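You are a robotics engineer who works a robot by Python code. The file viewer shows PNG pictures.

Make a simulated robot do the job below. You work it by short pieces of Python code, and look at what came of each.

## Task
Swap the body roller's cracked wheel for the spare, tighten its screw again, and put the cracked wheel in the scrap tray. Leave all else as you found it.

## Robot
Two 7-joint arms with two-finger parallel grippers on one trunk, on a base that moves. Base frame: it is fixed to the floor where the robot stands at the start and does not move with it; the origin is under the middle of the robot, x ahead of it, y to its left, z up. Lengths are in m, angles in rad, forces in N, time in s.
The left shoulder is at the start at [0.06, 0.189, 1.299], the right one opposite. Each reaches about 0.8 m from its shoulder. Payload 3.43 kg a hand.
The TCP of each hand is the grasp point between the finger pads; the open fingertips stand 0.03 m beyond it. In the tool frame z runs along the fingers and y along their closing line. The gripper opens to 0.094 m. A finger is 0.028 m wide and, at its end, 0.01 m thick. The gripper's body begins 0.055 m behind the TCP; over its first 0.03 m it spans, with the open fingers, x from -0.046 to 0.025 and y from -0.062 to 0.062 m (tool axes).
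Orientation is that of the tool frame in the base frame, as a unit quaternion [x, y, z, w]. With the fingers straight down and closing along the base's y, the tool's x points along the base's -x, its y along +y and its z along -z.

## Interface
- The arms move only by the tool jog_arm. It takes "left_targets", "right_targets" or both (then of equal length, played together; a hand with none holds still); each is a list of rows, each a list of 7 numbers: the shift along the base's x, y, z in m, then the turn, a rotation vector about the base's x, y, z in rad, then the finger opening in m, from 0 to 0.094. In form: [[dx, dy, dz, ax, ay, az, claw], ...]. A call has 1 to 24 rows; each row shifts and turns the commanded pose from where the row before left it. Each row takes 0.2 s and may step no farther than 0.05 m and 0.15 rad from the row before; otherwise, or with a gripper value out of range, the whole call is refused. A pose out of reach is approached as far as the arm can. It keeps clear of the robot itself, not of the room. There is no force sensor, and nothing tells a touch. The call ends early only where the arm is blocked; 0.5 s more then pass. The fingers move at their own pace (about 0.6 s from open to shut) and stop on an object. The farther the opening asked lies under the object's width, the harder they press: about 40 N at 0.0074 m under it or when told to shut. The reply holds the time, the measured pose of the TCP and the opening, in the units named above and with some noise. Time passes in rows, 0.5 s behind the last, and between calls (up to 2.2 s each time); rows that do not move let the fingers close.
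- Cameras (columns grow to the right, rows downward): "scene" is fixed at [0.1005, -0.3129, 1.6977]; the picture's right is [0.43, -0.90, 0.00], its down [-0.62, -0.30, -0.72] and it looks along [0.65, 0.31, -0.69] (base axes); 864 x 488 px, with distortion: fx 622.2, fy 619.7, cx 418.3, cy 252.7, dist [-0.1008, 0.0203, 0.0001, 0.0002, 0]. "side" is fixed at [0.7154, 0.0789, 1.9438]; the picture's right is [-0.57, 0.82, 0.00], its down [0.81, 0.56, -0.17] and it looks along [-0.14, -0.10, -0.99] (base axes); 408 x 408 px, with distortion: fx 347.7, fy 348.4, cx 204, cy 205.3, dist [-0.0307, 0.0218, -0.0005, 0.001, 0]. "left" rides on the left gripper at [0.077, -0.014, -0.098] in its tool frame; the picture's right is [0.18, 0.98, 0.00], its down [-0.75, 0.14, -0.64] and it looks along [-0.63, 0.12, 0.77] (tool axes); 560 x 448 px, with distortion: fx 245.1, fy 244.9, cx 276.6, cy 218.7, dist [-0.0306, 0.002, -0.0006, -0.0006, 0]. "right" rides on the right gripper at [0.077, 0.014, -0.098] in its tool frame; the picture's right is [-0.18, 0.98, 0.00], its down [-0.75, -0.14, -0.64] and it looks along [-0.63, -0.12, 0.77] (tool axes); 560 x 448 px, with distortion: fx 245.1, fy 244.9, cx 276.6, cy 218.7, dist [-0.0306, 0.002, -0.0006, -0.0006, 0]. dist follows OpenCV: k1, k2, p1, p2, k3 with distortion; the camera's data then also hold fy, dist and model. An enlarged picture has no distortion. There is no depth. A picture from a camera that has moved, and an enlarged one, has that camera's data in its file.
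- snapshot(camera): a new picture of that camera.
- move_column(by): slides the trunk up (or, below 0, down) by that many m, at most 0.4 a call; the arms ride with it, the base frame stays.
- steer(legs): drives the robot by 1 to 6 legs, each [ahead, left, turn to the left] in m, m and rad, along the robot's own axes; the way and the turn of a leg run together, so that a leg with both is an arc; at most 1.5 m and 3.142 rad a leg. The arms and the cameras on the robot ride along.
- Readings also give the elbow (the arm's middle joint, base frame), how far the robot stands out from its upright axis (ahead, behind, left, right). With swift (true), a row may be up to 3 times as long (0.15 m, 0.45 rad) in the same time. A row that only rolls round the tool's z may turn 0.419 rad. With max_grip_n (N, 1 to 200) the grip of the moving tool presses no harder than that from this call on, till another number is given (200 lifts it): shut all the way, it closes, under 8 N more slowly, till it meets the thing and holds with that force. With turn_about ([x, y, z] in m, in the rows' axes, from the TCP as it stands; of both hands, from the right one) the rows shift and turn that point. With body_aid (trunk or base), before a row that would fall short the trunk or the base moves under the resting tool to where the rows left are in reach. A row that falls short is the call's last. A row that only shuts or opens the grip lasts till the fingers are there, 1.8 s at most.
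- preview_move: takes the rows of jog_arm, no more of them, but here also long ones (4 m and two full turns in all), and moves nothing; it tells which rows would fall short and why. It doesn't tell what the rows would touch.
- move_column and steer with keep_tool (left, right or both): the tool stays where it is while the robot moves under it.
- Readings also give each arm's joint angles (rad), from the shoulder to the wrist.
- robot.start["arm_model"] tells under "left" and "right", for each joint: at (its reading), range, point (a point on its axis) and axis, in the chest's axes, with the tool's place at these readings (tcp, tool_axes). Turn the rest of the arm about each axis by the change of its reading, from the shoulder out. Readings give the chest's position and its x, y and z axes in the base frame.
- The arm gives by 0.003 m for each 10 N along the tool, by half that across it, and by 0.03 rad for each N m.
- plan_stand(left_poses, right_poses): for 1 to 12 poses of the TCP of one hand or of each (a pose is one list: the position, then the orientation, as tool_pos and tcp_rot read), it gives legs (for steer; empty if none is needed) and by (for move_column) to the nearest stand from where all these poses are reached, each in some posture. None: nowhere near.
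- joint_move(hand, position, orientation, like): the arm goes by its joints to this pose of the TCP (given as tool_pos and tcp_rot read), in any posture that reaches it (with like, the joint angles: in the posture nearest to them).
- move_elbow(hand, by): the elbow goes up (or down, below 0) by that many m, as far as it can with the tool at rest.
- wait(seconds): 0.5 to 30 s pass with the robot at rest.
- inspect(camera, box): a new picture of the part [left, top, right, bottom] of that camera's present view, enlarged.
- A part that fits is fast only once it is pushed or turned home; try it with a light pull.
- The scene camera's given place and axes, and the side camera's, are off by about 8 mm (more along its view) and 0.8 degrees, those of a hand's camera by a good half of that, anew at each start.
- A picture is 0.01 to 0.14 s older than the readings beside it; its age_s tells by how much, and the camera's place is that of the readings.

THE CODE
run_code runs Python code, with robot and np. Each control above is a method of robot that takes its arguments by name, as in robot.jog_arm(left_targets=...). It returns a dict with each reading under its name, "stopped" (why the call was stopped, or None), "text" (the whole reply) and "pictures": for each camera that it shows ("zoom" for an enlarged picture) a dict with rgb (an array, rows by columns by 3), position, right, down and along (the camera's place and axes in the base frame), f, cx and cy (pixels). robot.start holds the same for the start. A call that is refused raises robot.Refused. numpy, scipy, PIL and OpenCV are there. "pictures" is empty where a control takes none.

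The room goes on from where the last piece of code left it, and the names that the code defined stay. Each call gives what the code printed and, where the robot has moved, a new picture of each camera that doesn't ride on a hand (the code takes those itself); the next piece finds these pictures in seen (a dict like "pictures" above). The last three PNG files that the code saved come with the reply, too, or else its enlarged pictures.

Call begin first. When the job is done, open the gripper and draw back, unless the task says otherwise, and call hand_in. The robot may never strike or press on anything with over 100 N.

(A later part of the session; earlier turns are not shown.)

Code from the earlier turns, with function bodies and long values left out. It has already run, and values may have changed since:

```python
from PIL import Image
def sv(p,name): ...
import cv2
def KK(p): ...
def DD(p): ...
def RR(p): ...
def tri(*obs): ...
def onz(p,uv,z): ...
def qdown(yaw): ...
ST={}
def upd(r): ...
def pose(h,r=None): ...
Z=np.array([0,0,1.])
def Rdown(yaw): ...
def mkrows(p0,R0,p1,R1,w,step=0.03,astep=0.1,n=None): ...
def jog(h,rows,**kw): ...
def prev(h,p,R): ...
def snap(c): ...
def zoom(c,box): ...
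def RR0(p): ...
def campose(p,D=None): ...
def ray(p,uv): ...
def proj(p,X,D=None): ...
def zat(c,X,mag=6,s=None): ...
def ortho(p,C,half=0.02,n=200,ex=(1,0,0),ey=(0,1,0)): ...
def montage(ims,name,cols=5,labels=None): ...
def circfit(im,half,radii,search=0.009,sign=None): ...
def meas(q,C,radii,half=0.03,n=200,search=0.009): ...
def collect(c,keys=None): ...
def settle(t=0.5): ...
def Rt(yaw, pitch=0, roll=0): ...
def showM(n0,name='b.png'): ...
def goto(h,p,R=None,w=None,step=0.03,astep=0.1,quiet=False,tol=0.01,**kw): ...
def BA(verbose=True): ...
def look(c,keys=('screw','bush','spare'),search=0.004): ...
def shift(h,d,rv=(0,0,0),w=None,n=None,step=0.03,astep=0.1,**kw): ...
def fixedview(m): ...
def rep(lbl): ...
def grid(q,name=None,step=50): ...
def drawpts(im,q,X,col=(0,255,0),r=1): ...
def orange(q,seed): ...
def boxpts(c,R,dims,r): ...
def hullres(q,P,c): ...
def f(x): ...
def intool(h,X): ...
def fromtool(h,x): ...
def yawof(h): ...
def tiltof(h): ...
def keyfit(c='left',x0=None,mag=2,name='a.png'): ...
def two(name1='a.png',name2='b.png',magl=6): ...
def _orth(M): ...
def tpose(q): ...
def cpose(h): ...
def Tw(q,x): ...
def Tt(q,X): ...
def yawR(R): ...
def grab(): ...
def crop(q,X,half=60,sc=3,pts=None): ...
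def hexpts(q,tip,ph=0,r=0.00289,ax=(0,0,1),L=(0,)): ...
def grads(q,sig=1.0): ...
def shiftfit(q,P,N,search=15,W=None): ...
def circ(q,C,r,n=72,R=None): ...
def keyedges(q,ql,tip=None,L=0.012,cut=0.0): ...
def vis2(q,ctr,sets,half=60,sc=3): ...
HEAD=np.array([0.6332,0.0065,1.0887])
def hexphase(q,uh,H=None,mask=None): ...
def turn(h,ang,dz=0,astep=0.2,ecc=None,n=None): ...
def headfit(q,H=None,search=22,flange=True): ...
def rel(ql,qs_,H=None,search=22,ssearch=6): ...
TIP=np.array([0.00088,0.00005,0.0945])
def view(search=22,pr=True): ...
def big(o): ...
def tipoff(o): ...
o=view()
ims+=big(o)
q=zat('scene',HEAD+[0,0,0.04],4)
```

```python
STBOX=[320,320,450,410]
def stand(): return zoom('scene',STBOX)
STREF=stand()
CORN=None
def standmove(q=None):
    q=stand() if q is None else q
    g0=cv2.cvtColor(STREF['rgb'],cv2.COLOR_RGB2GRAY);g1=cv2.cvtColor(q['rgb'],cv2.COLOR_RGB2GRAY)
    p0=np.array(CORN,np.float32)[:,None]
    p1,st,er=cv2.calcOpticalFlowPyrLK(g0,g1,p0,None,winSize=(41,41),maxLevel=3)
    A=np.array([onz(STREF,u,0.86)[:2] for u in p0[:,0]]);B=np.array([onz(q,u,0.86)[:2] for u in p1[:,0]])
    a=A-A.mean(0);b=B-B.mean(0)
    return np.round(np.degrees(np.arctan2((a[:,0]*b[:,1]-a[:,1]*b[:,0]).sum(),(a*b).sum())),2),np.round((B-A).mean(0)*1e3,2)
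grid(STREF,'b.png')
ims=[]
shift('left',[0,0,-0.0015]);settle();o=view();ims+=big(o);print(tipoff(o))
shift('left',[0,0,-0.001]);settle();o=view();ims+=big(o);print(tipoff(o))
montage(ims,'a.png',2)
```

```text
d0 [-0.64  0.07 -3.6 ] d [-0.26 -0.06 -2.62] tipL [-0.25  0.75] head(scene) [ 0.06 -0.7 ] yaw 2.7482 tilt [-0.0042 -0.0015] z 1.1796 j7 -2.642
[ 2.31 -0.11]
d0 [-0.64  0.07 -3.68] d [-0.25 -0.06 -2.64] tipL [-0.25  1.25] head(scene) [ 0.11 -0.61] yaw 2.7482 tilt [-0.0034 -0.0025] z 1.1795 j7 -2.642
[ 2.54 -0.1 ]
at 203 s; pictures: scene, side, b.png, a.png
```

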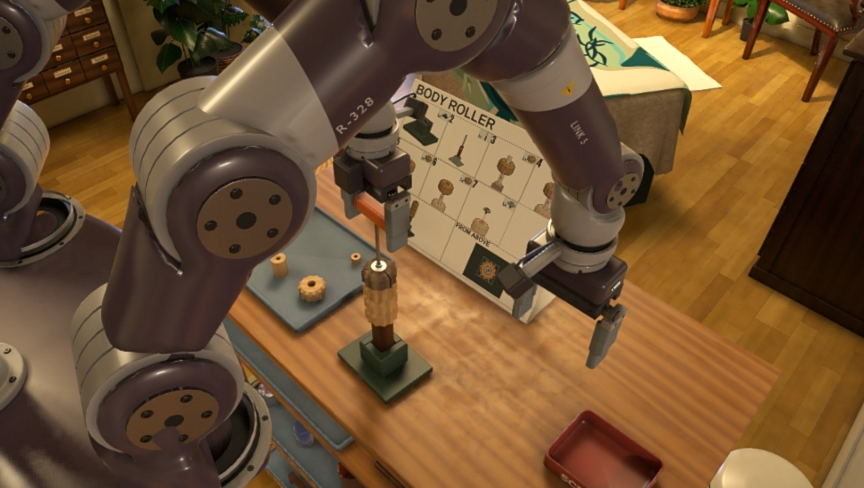

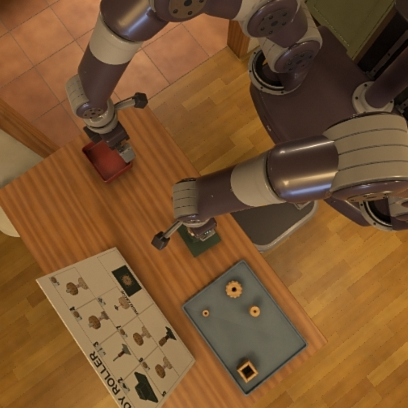

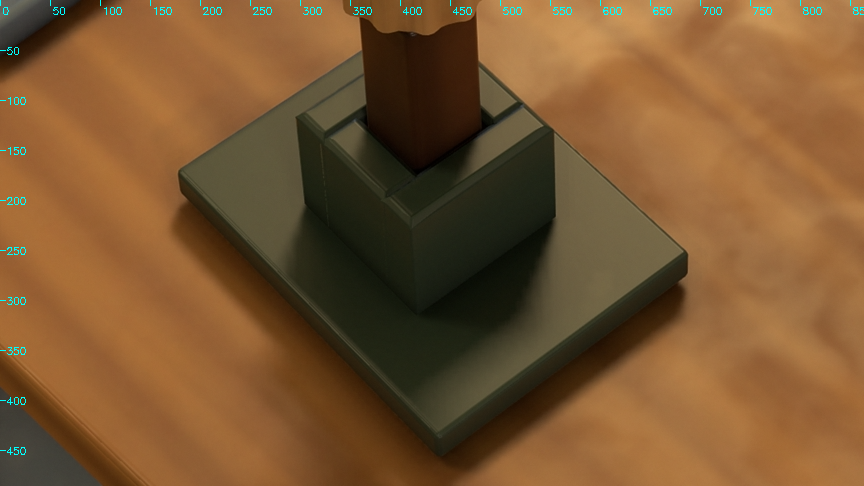

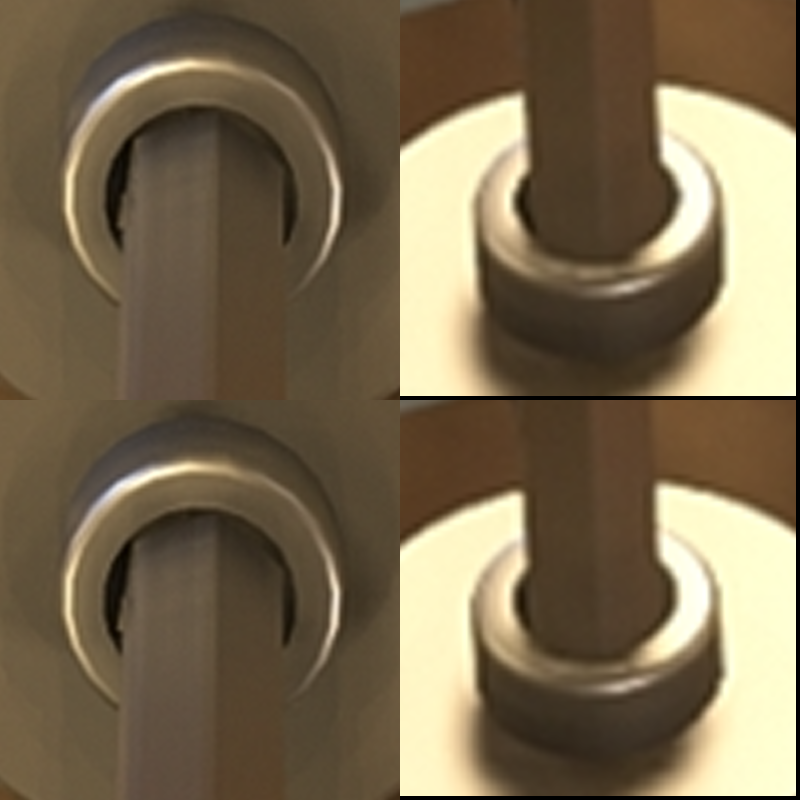

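```python
CORN=[(181,175),(687,256),(441,452),(687,276)]
y0=o['yaw'];cum=0
def wrap(a):return (a+np.pi)%(2*np.pi)-np.pi
ims=[]
for i in range(6):
    turn('left',0.05);cum+=0.05;settle();o=view(pr=False)
    sm=standmove()
    print(round(cum,3),'lag',round(cum-wrap(o['yaw']-y0),4),'j7',ST['left_joint angles'][6],'w',ST['left_gripper_width'],'depth',tipoff(o),'head',np.round(o['hs'][:2]*1e3,2),'stand',sm,'z',o['p'][2])
    ims.append(big(o)[0])
    if abs(sm[0])>3:break
montage(ims,'a.png',3);sv(stand(),'b.png');sv(zat('left',cpose('left')[0],1.6),'c.png')
```

```text
0.05 lag 0.0051 j7 -2.597 w 0.0778 depth [ 2.86 -0.14] head [ 0.4  -1.01] stand (np.float64(-0.0), array([-0.,  0.])) z 1.1801458698347735
0.1 lag 0.0054 j7 -2.539 w 0.0778 depth [ 2.88 -0.08] head [-0.13 -1.07] stand (np.float64(-0.01), array([0.  , 0.01])) z 1.1795433141063794
0.15 lag 0.0056 j7 -2.487 w 0.0778 depth [ 2.95 -0.09] head [ 0.09 -0.76] stand (np.float64(-0.0), array([0.  , 0.01])) z 1.1799385493068806
0.2 lag 0.0044 j7 -2.436 w 0.0778 depth [ 3.06 -0.11] head [ 0.01 -0.59] stand (np.float64(-0.0), array([0.01, 0.01])) z 1.180681125589398
0.25 lag 0.0136 j7 -2.393 w 0.0778 depth [ 3.12 -0.06] head [ 0.04 -0.18] stand (np.float64(-0.0), array([0.01, 0.01])) z 1.180868330875532
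0.3 lag 0.0151 j7 -2.349 w 0.0778 depth [ 3.11 -0.06] head [ 0.13 -0.07] stand (np.float64(0.0), array([ 0.  , -0.01])) z 1.1798571108564373
at 209 s; pictures: scene, side, a.png, b.png, c.png
```

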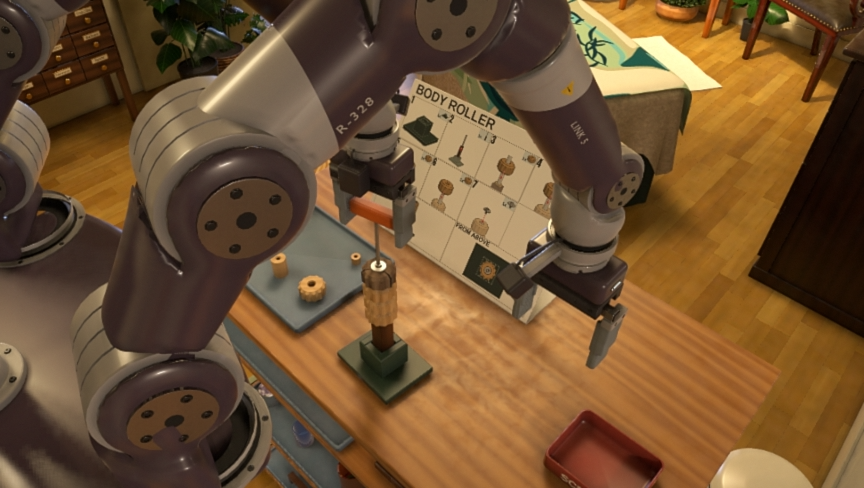

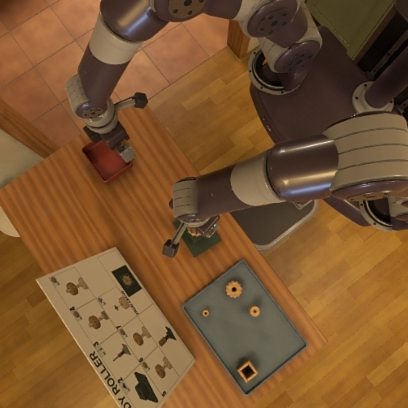

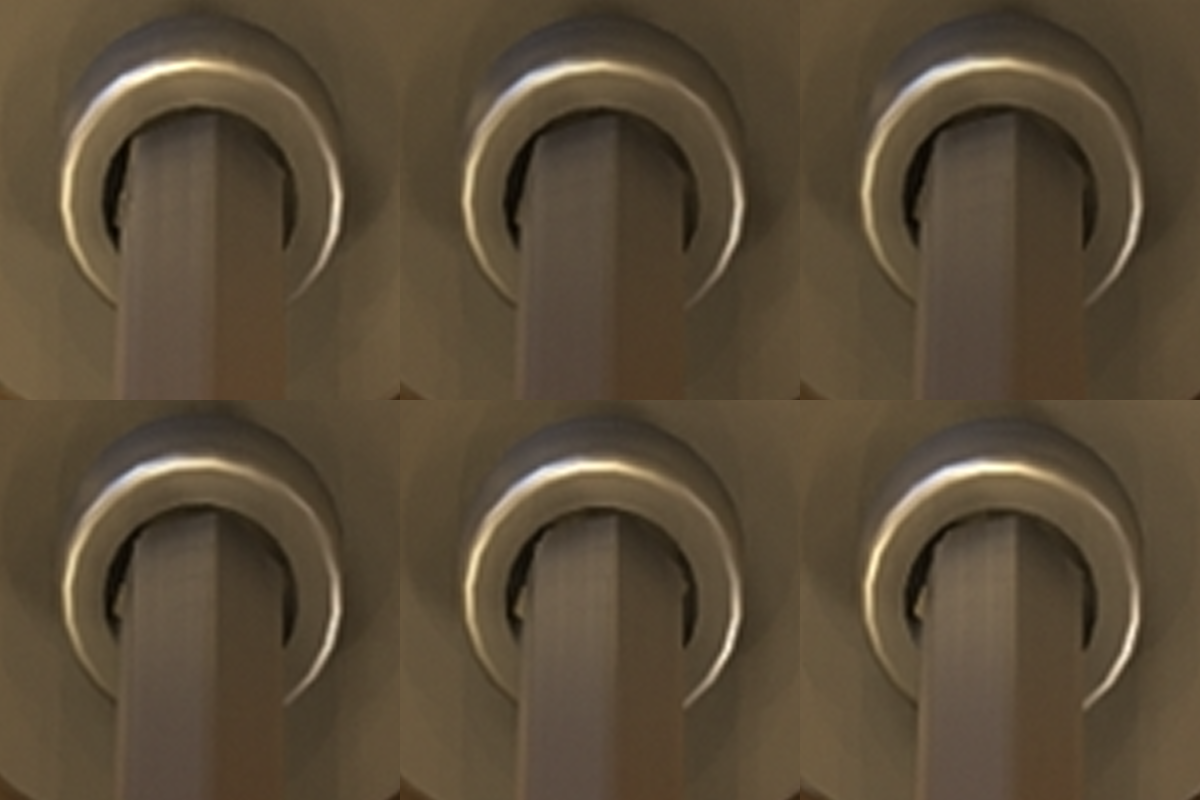

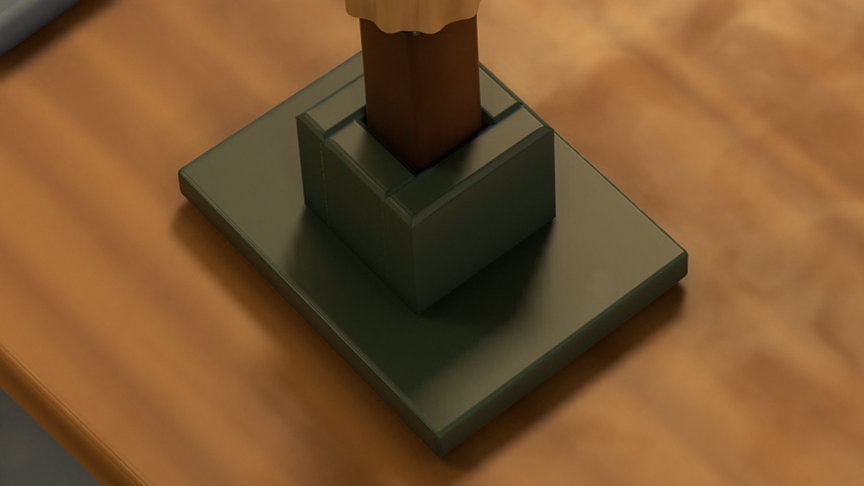

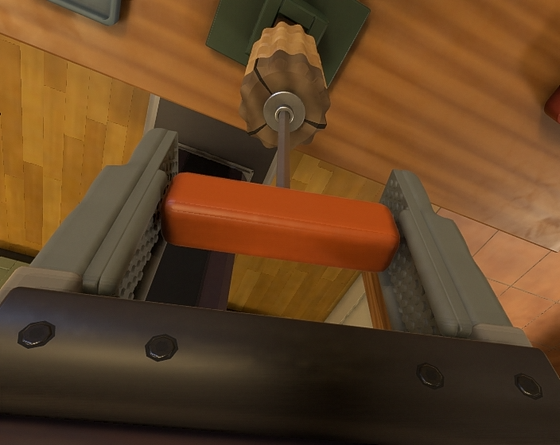

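```python
LOG=[]
def step(a,dz=0,pr=True):
    global cum,o
    turn('left',a,dz=dz);cum+=a;settle();o=view(pr=False);sm=standmove()
    lag=wrap(cum-(o['yaw']-y0));LOG.append((cum,lag))
    if pr:print(round(cum,3),'lag',round(lag,4),'j7',ST['left_joint angles'][6],'w',ST['left_gripper_width'],'depth',tipoff(o),'head',np.round(o['hs'][:2]*1e3,2),'stand',float(sm[0]),sm[1],'z',round(o['p'][2],4))
    return lag,sm[0]
ims=[]
for i in range(9):
    lag,sa=step(0.05 if i<5 else 0.1);ims.append(big(o)[0])
    if abs(sa)>3 or abs(lag)>0.05:break
montage(ims,'a.png',3);sv(zat('left',cpose('left')[0],1.6),'c.png')
```

```text
0.35 lag 0.0167 j7 -2.297 w 0.0778 depth [ 3.47 -0.11] head [ 0.  -0.2] stand 0.0 [ 0.01 -0.  ] z 1.1801
0.4 lag 0.0152 j7 -2.25 w 0.0778 depth [ 3.41 -0.1 ] head [ 0.1  -0.11] stand 0.01 [ 0.   -0.01] z 1.1799
0.45 lag 0.0122 j7 -2.192 w 0.0778 depth [ 3.83 -0.08] head [ 0.13 -0.07] stand 0.01 [ 0.01 -0.  ] z 1.1803
0.5 lag 0.0135 j7 -2.142 w 0.0778 depth [ 4.09 -0.13] head [ 0.16 -0.24] stand 0.01 [ 0.01 -0.  ] z 1.179
0.55 lag 0.0084 j7 -2.089 w 0.0778 depth [ 3.92 -0.13] head [ 0.19 -0.1 ] stand 0.01 [ 0.01 -0.  ] z 1.18
0.65 lag 0.0085 j7 -1.995 w 0.0778 depth [ 3.87 -0.15] head [ 0.22 -0.08] stand 0.01 [ 0.01 -0.01] z 1.18
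0.75 lag 0.0093 j7 -1.89 w 0.0778 depth [ 4.04 -0.11] head [ 0.26 -0.06] stand 0.02 [ 0.01 -0.02] z 1.1793
0.85 lag 0.009 j7 -1.799 w 0.0778 depth [ 3.95 -0.09] head [ 0.15 -0.12] stand 0.01 [ 0.01 -0.01] z 1.1807
0.95 lag 0.0072 j7 -1.691 w 0.0778 depth [ 3.85 -0.14] head [ 0.2  -0.03] stand 0.01 [ 0.01 -0.01] z 1.1807
at 218 s; pictures: scene, side, a.png, c.png
```

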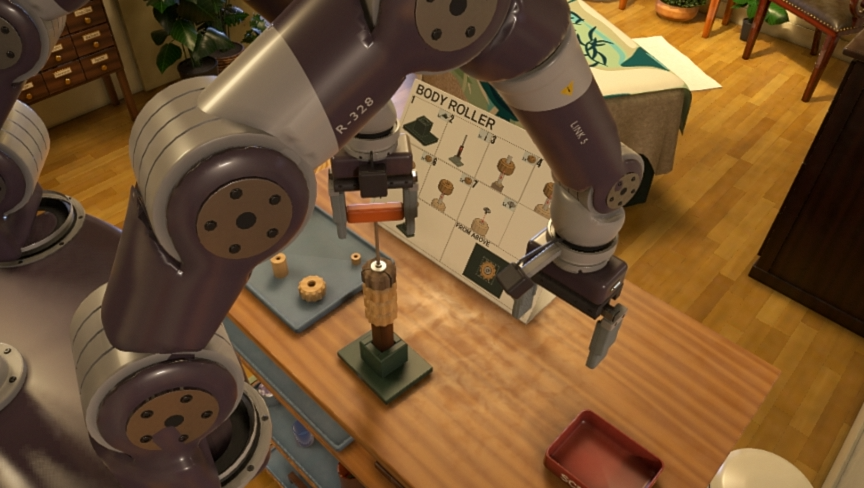

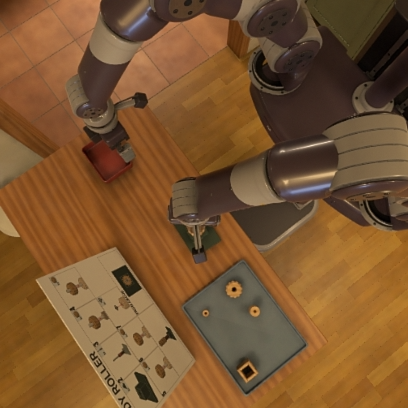

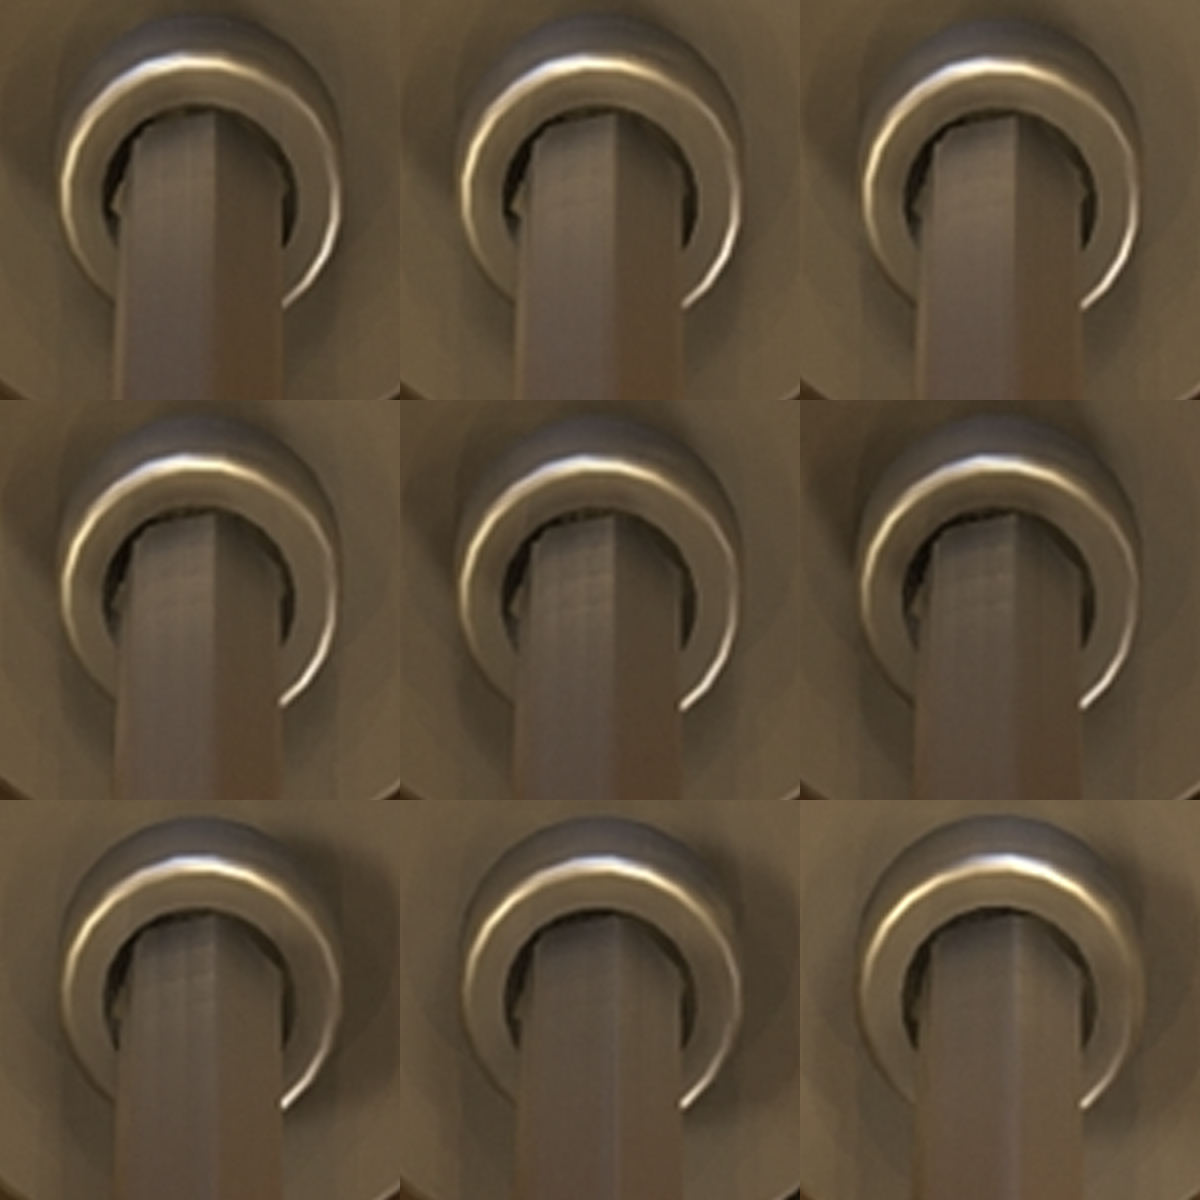

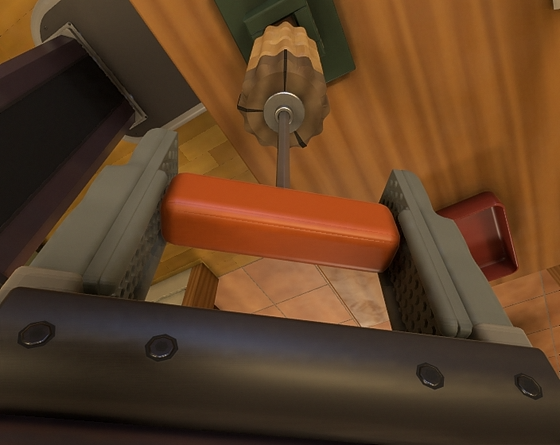

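```python
ims=[]
for i in range(9):
    lag,sa=step(0.5,dz=0.0001);ims.append(vis2(o['qs'],o['heads'][1],[],66,3))
    if abs(sa)>3 or abs(lag)>0.05:break
montage(ims,'a.png',3);sv(zat('left',cpose('left')[0],1.6),'c.png')
```

```text
1.45 lag 0.005 j7 -1.182 w 0.0778 depth [ 3.93 -0.11] head [0.17 0.03] stand 0.01 [ 0.02 -0.  ] z 1.1817
1.95 lag 0.0022 j7 -0.686 w 0.0778 depth [ 4.2 -0.1] head [0.12 0.23] stand 0.01 [ 0.01 -0.01] z 1.1803
2.45 lag 0.0036 j7 -0.185 w 0.0778 depth [ 4.14 -0.11] head [ 0.16 -0.05] stand 0.02 [ 0.01 -0.01] z 1.1804
2.95 lag 0.0047 j7 0.311 w 0.0778 depth [ 4.19 -0.1 ] head [0.19 0.  ] stand 0.01 [ 0.02 -0.  ] z 1.1802
3.45 lag 0.0034 j7 0.812 w 0.0778 depth [ 4.38 -0.1 ] head [-0.31 -0.23] stand 0.01 [ 0.01 -0.01] z 1.1799
3.95 lag 0.0036 j7 1.311 w 0.0778 depth [ 4.46 -0.12] head [ 0.57 -0.4 ] stand 0.01 [ 0.01 -0.01] z 1.1806
4.45 lag 0.0039 j7 1.805 w 0.0778 depth [ 4.72 -0.19] head [ 0.7  -0.19] stand 0.01 [ 0.02 -0.  ] z 1.1807
4.95 lag 0.0041 j7 2.3 w 0.0778 depth [ 5.05 -0.22] head [ 0.2  -0.23] stand 0.02 [ 0.01 -0.01] z 1.1804
5.45 lag 0.0048 j7 2.801 w 0.0778 depth [ 5.2 -0.2] head [0.57 0.08] stand 0.02 [ 0.01 -0.01] z 1.1805
at 231 s; pictures: scene, side, a.png, c.png
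```

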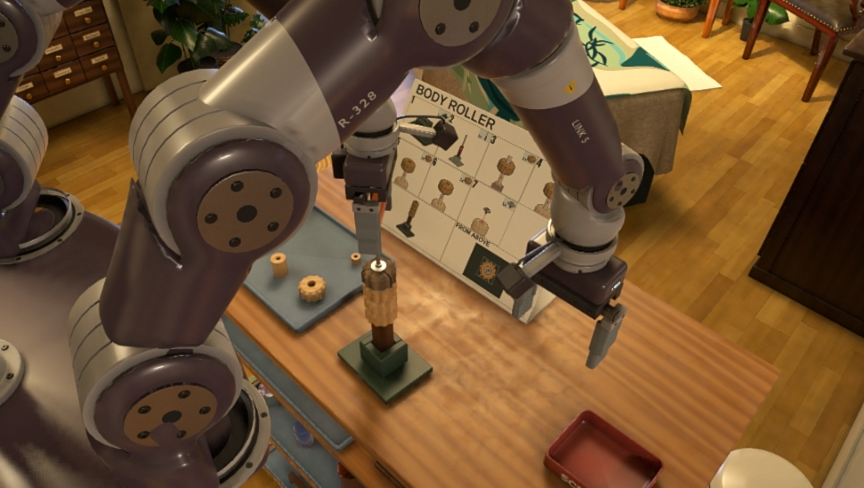

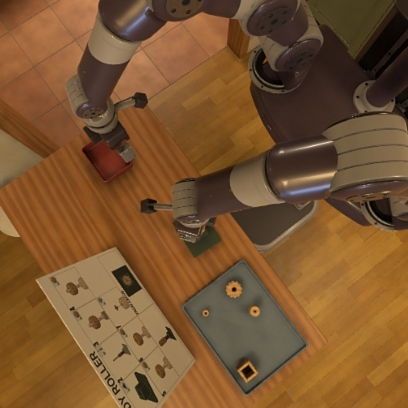

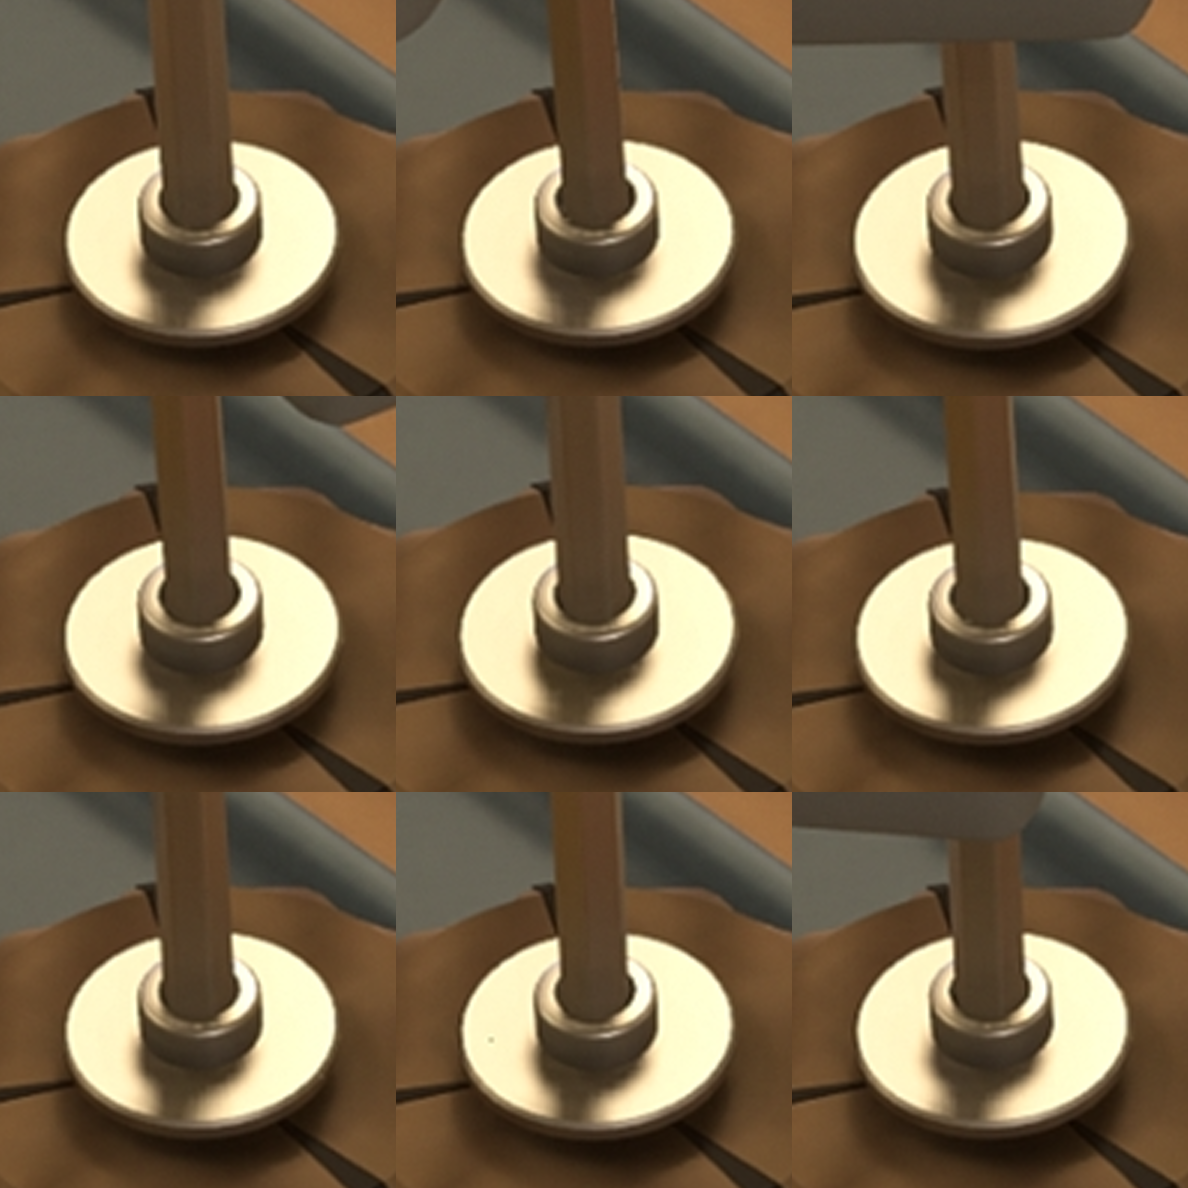

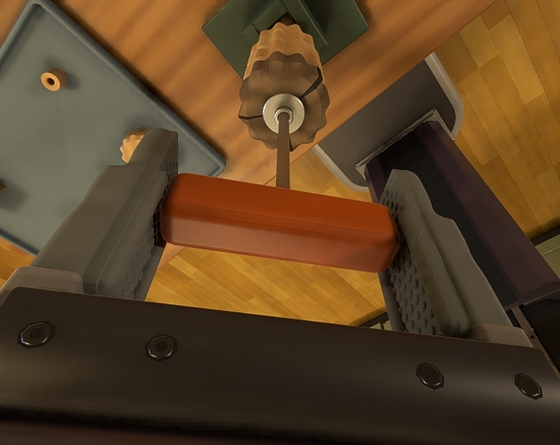

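```python
turn('left',-0.06)
shift('left',[0,0,0.014],step=0.005);settle()
def rel_wide():
    global o
    s=snap('left');T=Tw(s,TIP);ql=zat('left',(T+HEAD)/2,6,s=s);qs_=zat('scene',(T+HEAD)/2,6)
    return ql,qs_
o=view();ph=hexphase(o['ql'],o['heads'][0]);print(np.degrees(ph[:2]),np.degrees((o['yaw']+np.pi)%(np.pi/3)))
montage(o['ims']+[vis2(o['ql'],o['heads'][0],[(ph[2][::2],(0,255,0))],40,4)],'a.png',3)
def axpic(name='b.png'):
    s=snap('left');q=zat('left',Tw(s,[0,0,0.07]),4,s=s);im=grid(q);drawpts(im,q,Tw(q,np.outer(np.arange(0,13)*0.01,Z)));Image.fromarray(im).save(name);return q
axpic();sv(o['qs'],'c.png')
```

```text
d0 [ 0.13 -1.2   7.83] d [-0.   -0.96  6.86] tipL [-1.125  5.875] head(scene) [5.97 5.12] yaw 1.8509 tilt [-0.0041  0.0041] z 1.191 j7 2.745
[53.7707 46.    ] 46.04676669292223
at 233 s; pictures: scene, side, a.png, b.png, c.png
```

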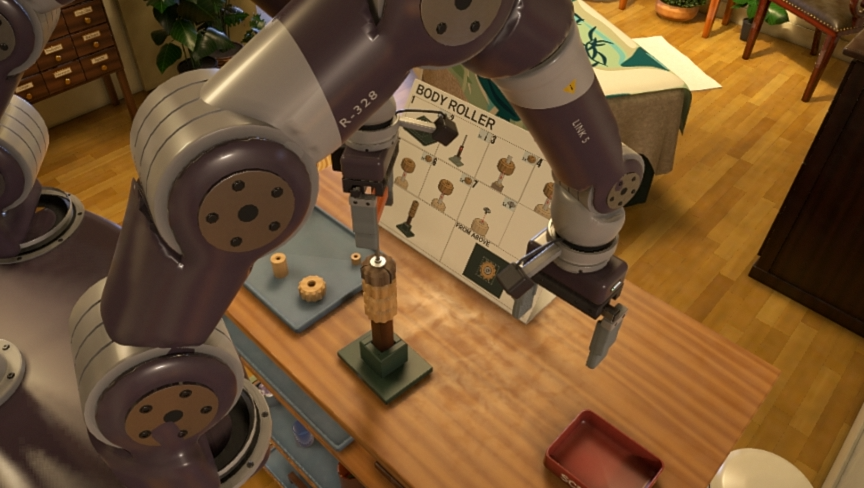

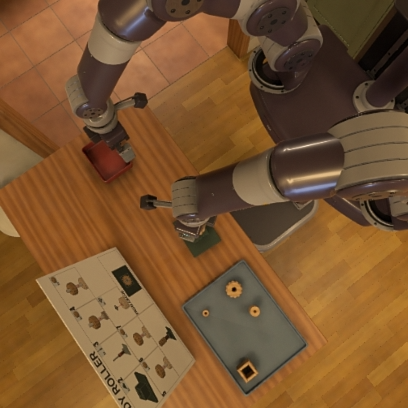

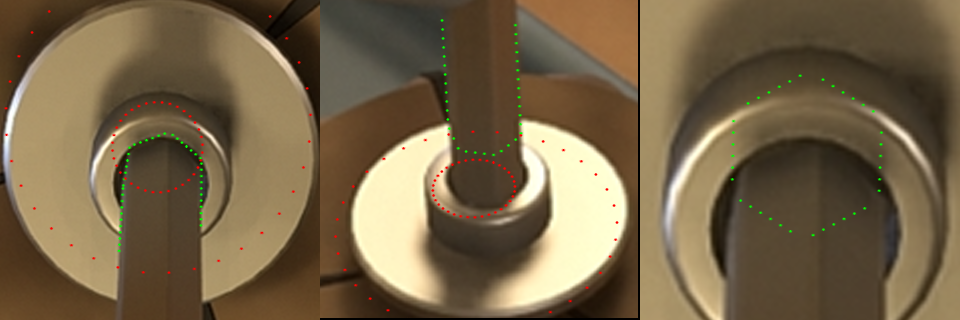

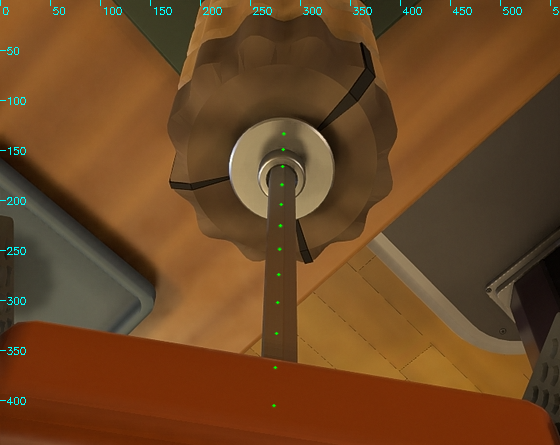

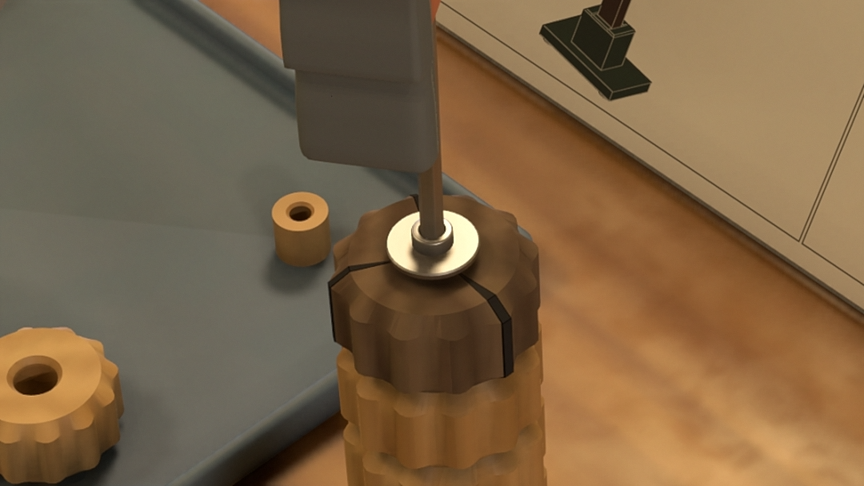

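```python
sv(stand(),'b.png')
shift('left',[0,0,-0.0135],step=0.003);settle();o=view();print(tipoff(o),standmove())
montage(o['ims'],'a.png',2);sv(stand(),'c.png')
```

```text
d0 [-0.2   0.29 -2.88] d [-0.14  0.1  -2.58] tipL [-1.375  9.   ] head(scene) [0.65 0.22] yaw 1.85 tilt [0.0009 0.0007] z 1.1803 j7 2.744
[ 5.29 -0.2 ] (np.float64(0.02), array([ 0.01, -0.02]))
at 235 s; pictures: scene, side, b.png, a.png, c.png
```

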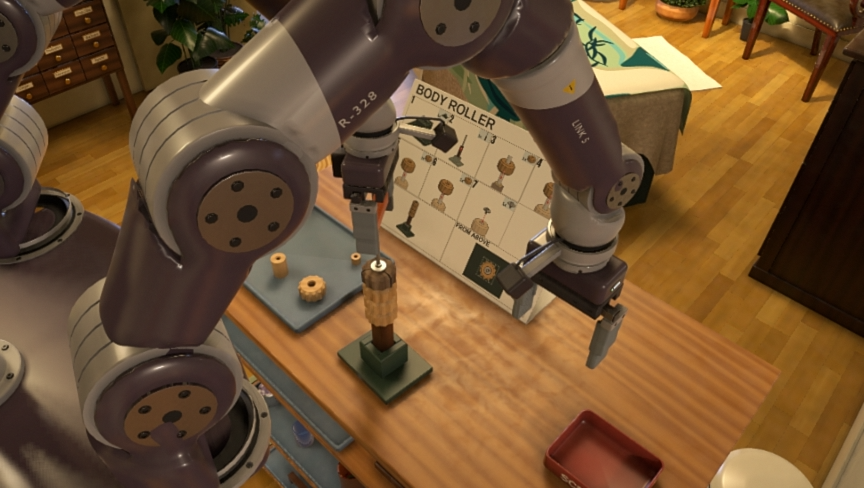

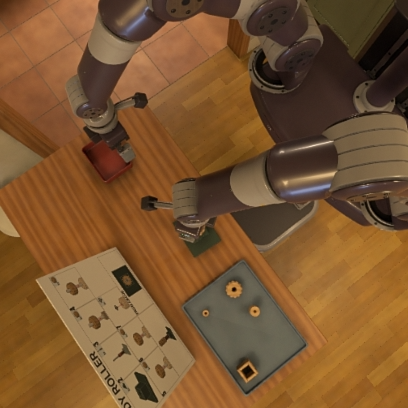

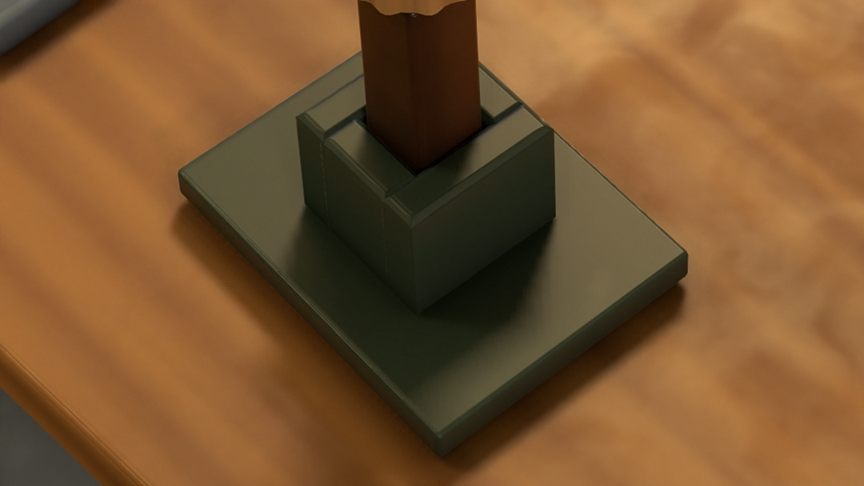

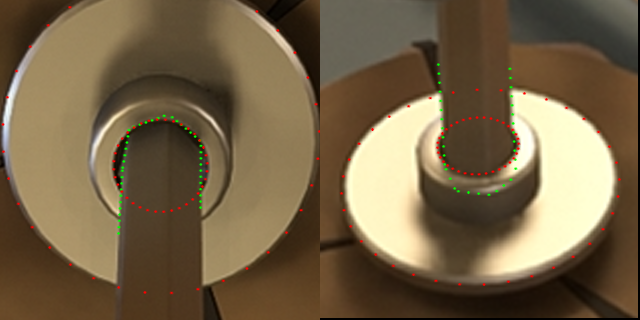

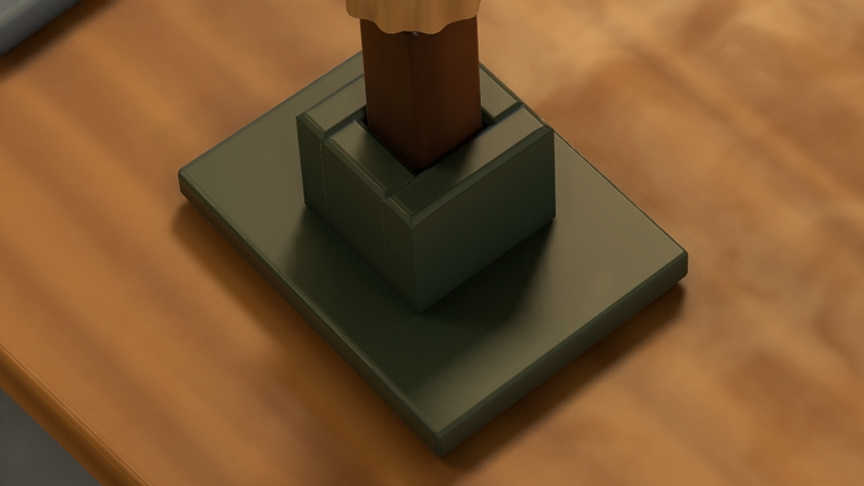

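```python
WBOX=[335,235,425,286]
def wheelpic(): return zoom('scene',[330,240,474,321])
WREF=wheelpic()
def track(q0,q1,pts,win=41):
    g0=cv2.cvtColor(q0['rgb'],cv2.COLOR_RGB2GRAY);g1=cv2.cvtColor(q1['rgb'],cv2.COLOR_RGB2GRAY)
    p0=np.array(pts,np.float32)[:,None]
    p1,st,er=cv2.calcOpticalFlowPyrLK(g0,g1,p0,None,winSize=(win,win),maxLevel=3)
    return (p1-p0)[:,0]
WP=proj(WREF,HEAD+np.array([[0.0,-0.024,-0.035],[-0.02,-0.012,-0.035],[-0.02,-0.012,-0.058],[-0.005,-0.024,-0.058]]))
PXZ=(proj(WREF,HEAD+[0,0,-0.039])-proj(WREF,HEAD+[0,0,-0.04]))[1]
def rollerlift():
    d=track(WREF,wheelpic(),WP);return np.round(d[:,1]/PXZ,1)
im=WREF['rgb'].copy()
for u in WP:cv2.circle(im,(int(u[0]),int(u[1])),3,(0,255,0))
Image.fromarray(im).save('a.png')
turn('left',-0.05)
shift('left',[0,0,0.005],step=0.0025);settle();o=view();print(tipoff(o),rollerlift())
montage(big(o),'b.png',2)
```

```text
d0 [ 0.16 -0.64 -0.11] d [ 0.   -0.19 -1.17] tipL [-1.25   4.375] head(scene) [0.36 0.13] yaw 1.8063 tilt [-0.0016  0.002 ] z 1.1831 j7 2.704
[ 3.48 -0.23] [-0.4 -0.4 -0.3 -0.3]
at 236 s; pictures: scene, side, a.png, b.png
```

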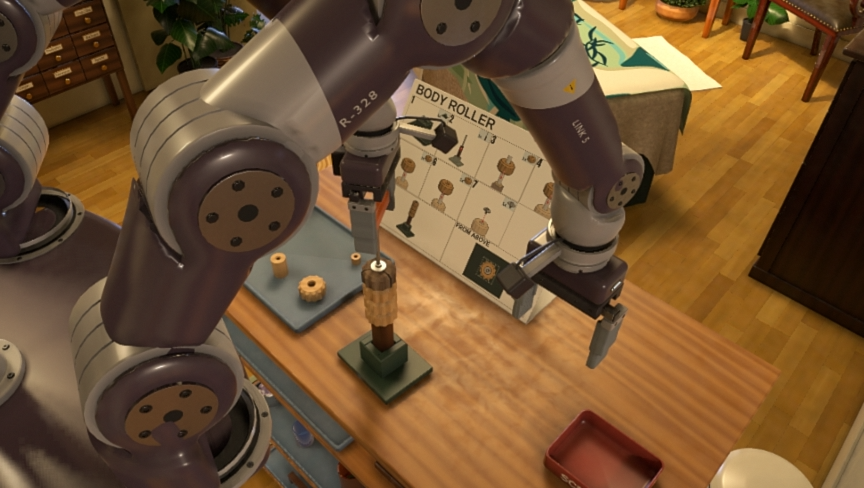

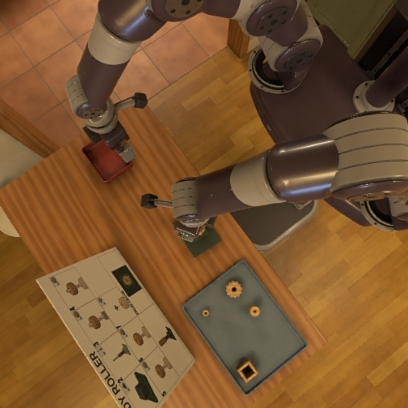

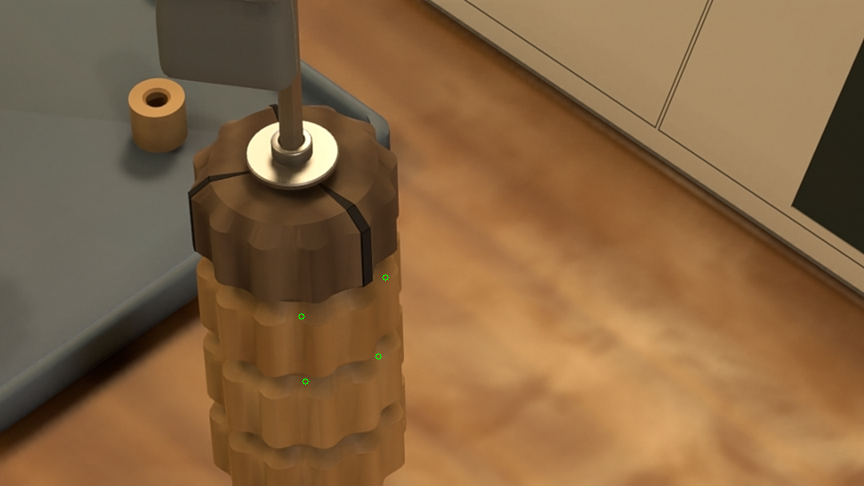

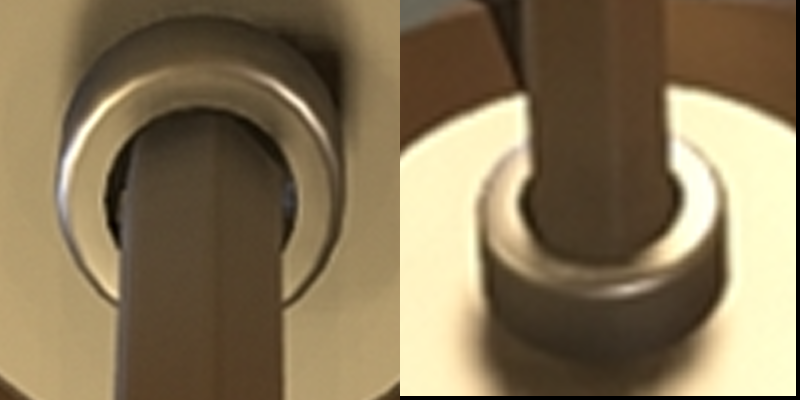

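```python
for i in range(4):
    shift('left',[0,0,0.002 if i<3 else 0.005]);settle();o=view();rl=rollerlift();print(tipoff(o),rl)
    if np.median(rl)>1.5:break
ph=hexphase(o['ql'],o['heads'][0]);print(np.degrees(ph[:2]),np.degrees((o['yaw']+np.pi)%(np.pi/3)))
montage(o['ims']+[vis2(o['ql'],o['heads'][0],[(ph[2][::2],(0,255,0))],40,4)],'a.png',3)
axpic();sv(o['qs'],'c.png')
```

```text
d0 [-0.52 -0.1   1.24] d [-0.69  0.25 -0.13] tipL [-1.875  7.625] head(scene) [0.69 0.41] yaw 1.8066 tilt [-0.0004  0.0018] z 1.1844 j7 2.702
[ 1.55 -0.75] [0.2 0.2 0.1 0.2]
d0 [-1.61 -0.23  3.38] d [-1.62 -0.22  3.23] tipL [-1.625  7.625] head(scene) [0.77 0.42] yaw 1.8058 tilt [-0.0016  0.0004] z 1.1866 j7 2.705
[-0.89 -1.8 ] [0.1 0.2 0.1 0.2]
d0 [-1.35 -0.38  5.76] d [-1.32 -0.49  5.95] tipL [-1.375  7.625] head(scene) [0.77 0.42] yaw 1.8063 tilt [-0.003  0.001] z 1.189 j7 2.705
[-2.63 -1.57] [0.2 0.2 0.1 0.1]
d0 [-1.34 -0.26 10.29] d [-1.43 -0.08  9.53] tipL [-1.5    7.125] head(scene) [0.75 0.37] yaw 1.8066 tilt [-0.0008  0.0009] z 1.1935 j7 2.704
[-7.57 -1.6 ] [0.2 0.2 0.1 0.2]
[35.5667 35.    ] 43.50980430453997
at 240 s; pictures: scene, side, a.png, b.png, c.png
```

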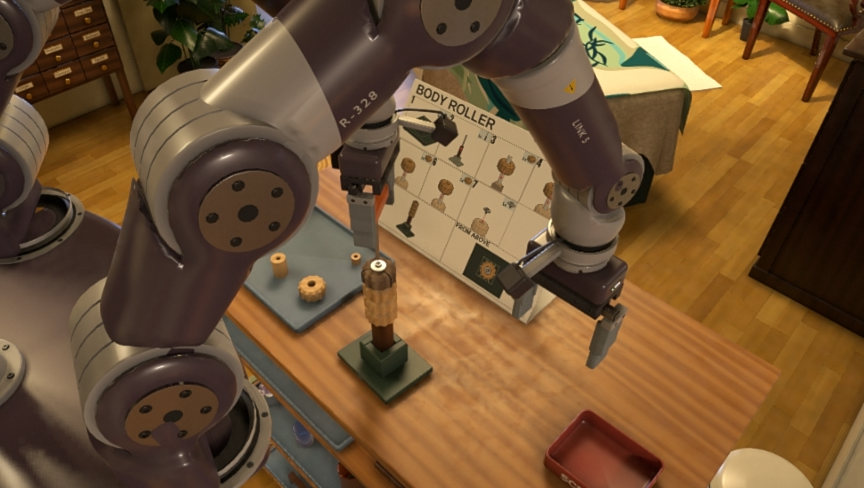

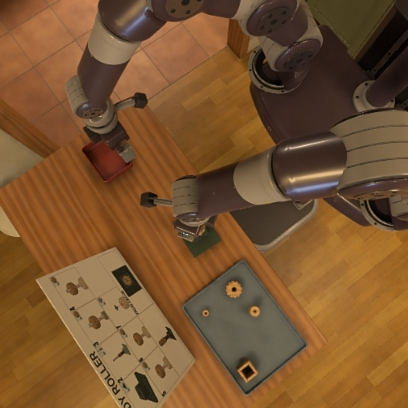

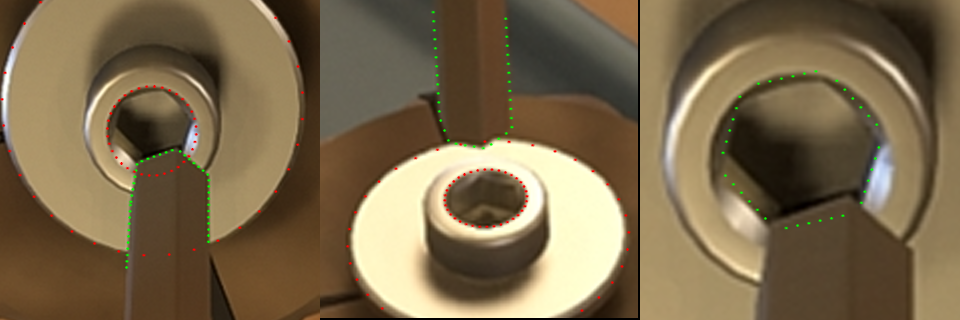

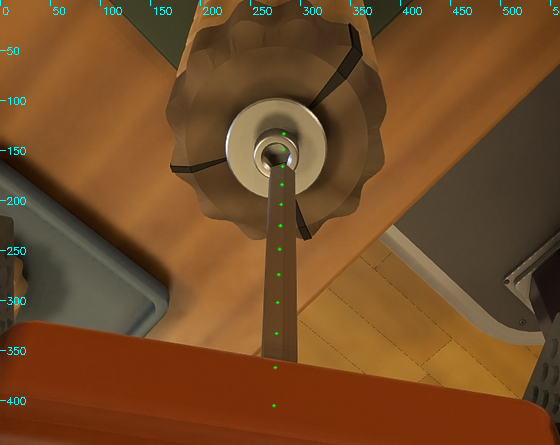

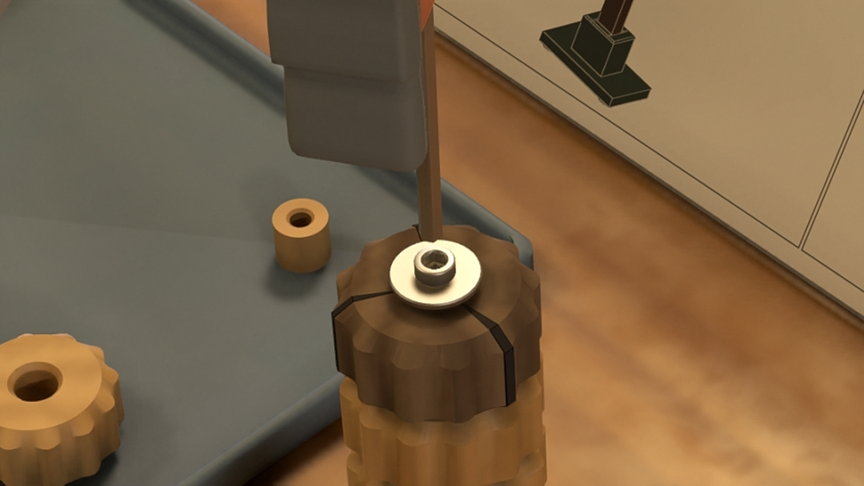

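```python
HEAD=np.array([0.6332,0.0065,1.0895]);SPH=np.radians(35.5)
def retip(o):
    # move TIP along tool x,y so that it matches the left picture
    global TIP
    q=o['ql'];u=proj(q,Tw(q,TIP))+o['tips'][0];a,d=ray(q,u);a=Tt(q,a);d=tpose(q)[1].inv().apply(d)
    TIP=a+d*(TIP[2]-a[2])/d[2];return a,d
retip(o);print(TIP)
shift('left',[0,0,0.004]);settle()
R2=[]
yy=yawR(cpose('left')[1]);tot=wrap(SPH-np.pi-yy)%(np.pi/3);tot=tot-6*np.pi/3 if tot>0.5 else tot-5*np.pi/3
print('turn',tot)
for i in range(7):
    if i: shift('left',[0,0,0],[0,0,tot/6],astep=0.2);settle()
    o=view();R2.append(o)
def eccfit(R2):
    A=np.vstack([np.c_[np.eye(2),Rdown(o['yaw']).as_matrix()[:2,:2]] for o in R2]);b=np.concatenate([o['d'][:2] for o in R2])
    x=np.linalg.lstsq(A,b,rcond=None)[0];print('centre,ecc',x*1e3,(A@x-b).std()*1e3,'dz',np.mean([o['d'][2]-o['d0'][2] for o in R2])*1e3);return x
x=eccfit(R2)
montage([o['ims'][1] for o in R2],'a.png',4)
```

```text
[-0.0001  0.      0.0945]
turn -5.373619599381643
d0 [-1.63  0.55 13.99] d [-1.58  0.39 14.23] tipL [-0.25  -0.125] head(scene) [0.17 0.03] yaw 1.8044 tilt [-0.0006  0.001 ] z 1.198 j7 2.704
d0 [-1.09  0.66 13.2 ] d [-1.12  0.48 13.48] tipL [0.    0.125] head(scene) [0.17 0.03] yaw 0.9054 tilt [-0.0016  0.0037] z 1.1972 j7 1.801
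d0 [-0.76  1.28 13.92] d [-0.96  1.29 14.36] tipL [-0.25 -0.25] head(scene) [0.16 0.05] yaw 0.0152 tilt [0.0009 0.0094] z 1.1979 j7 0.922
d0 [-0.78  0.37 13.28] d [-1.22  0.75 14.57] tipL [ 0.    -0.125] head(scene) [0.16 0.05] yaw -0.8809 tilt [0.0031 0.004 ] z 1.1973 j7 0.024
d0 [-1.08  0.62 13.64] d [-1.11  0.91 14.28] tipL [0.125 0.625] head(scene) [0.17 0.03] yaw -1.7779 tilt [ 0.0064 -0.0019] z 1.1976 j7 -0.874
d0 [-1.03  0.95 13.63] d [-0.74  1.15 14.54] tipL [0.   0.25] head(scene) [0.17 0.03] yaw -2.6732 tilt [0.0033 0.0013] z 1.1976 j7 -1.772
d0 [-0.42  0.92 14.32] d [-0.32  0.89 14.61] tipL [ 0.5   -0.125] head(scene) [0.17 0.03] yaw 2.7153 tilt [-0.0007  0.0037] z 1.1983 j7 -2.667
centre,ecc [-1.0055  0.8358  0.2428  0.0238] 0.2897464209270026 dz 0.5826544577999407
at 253 s; pictures: scene, side, a.png
```

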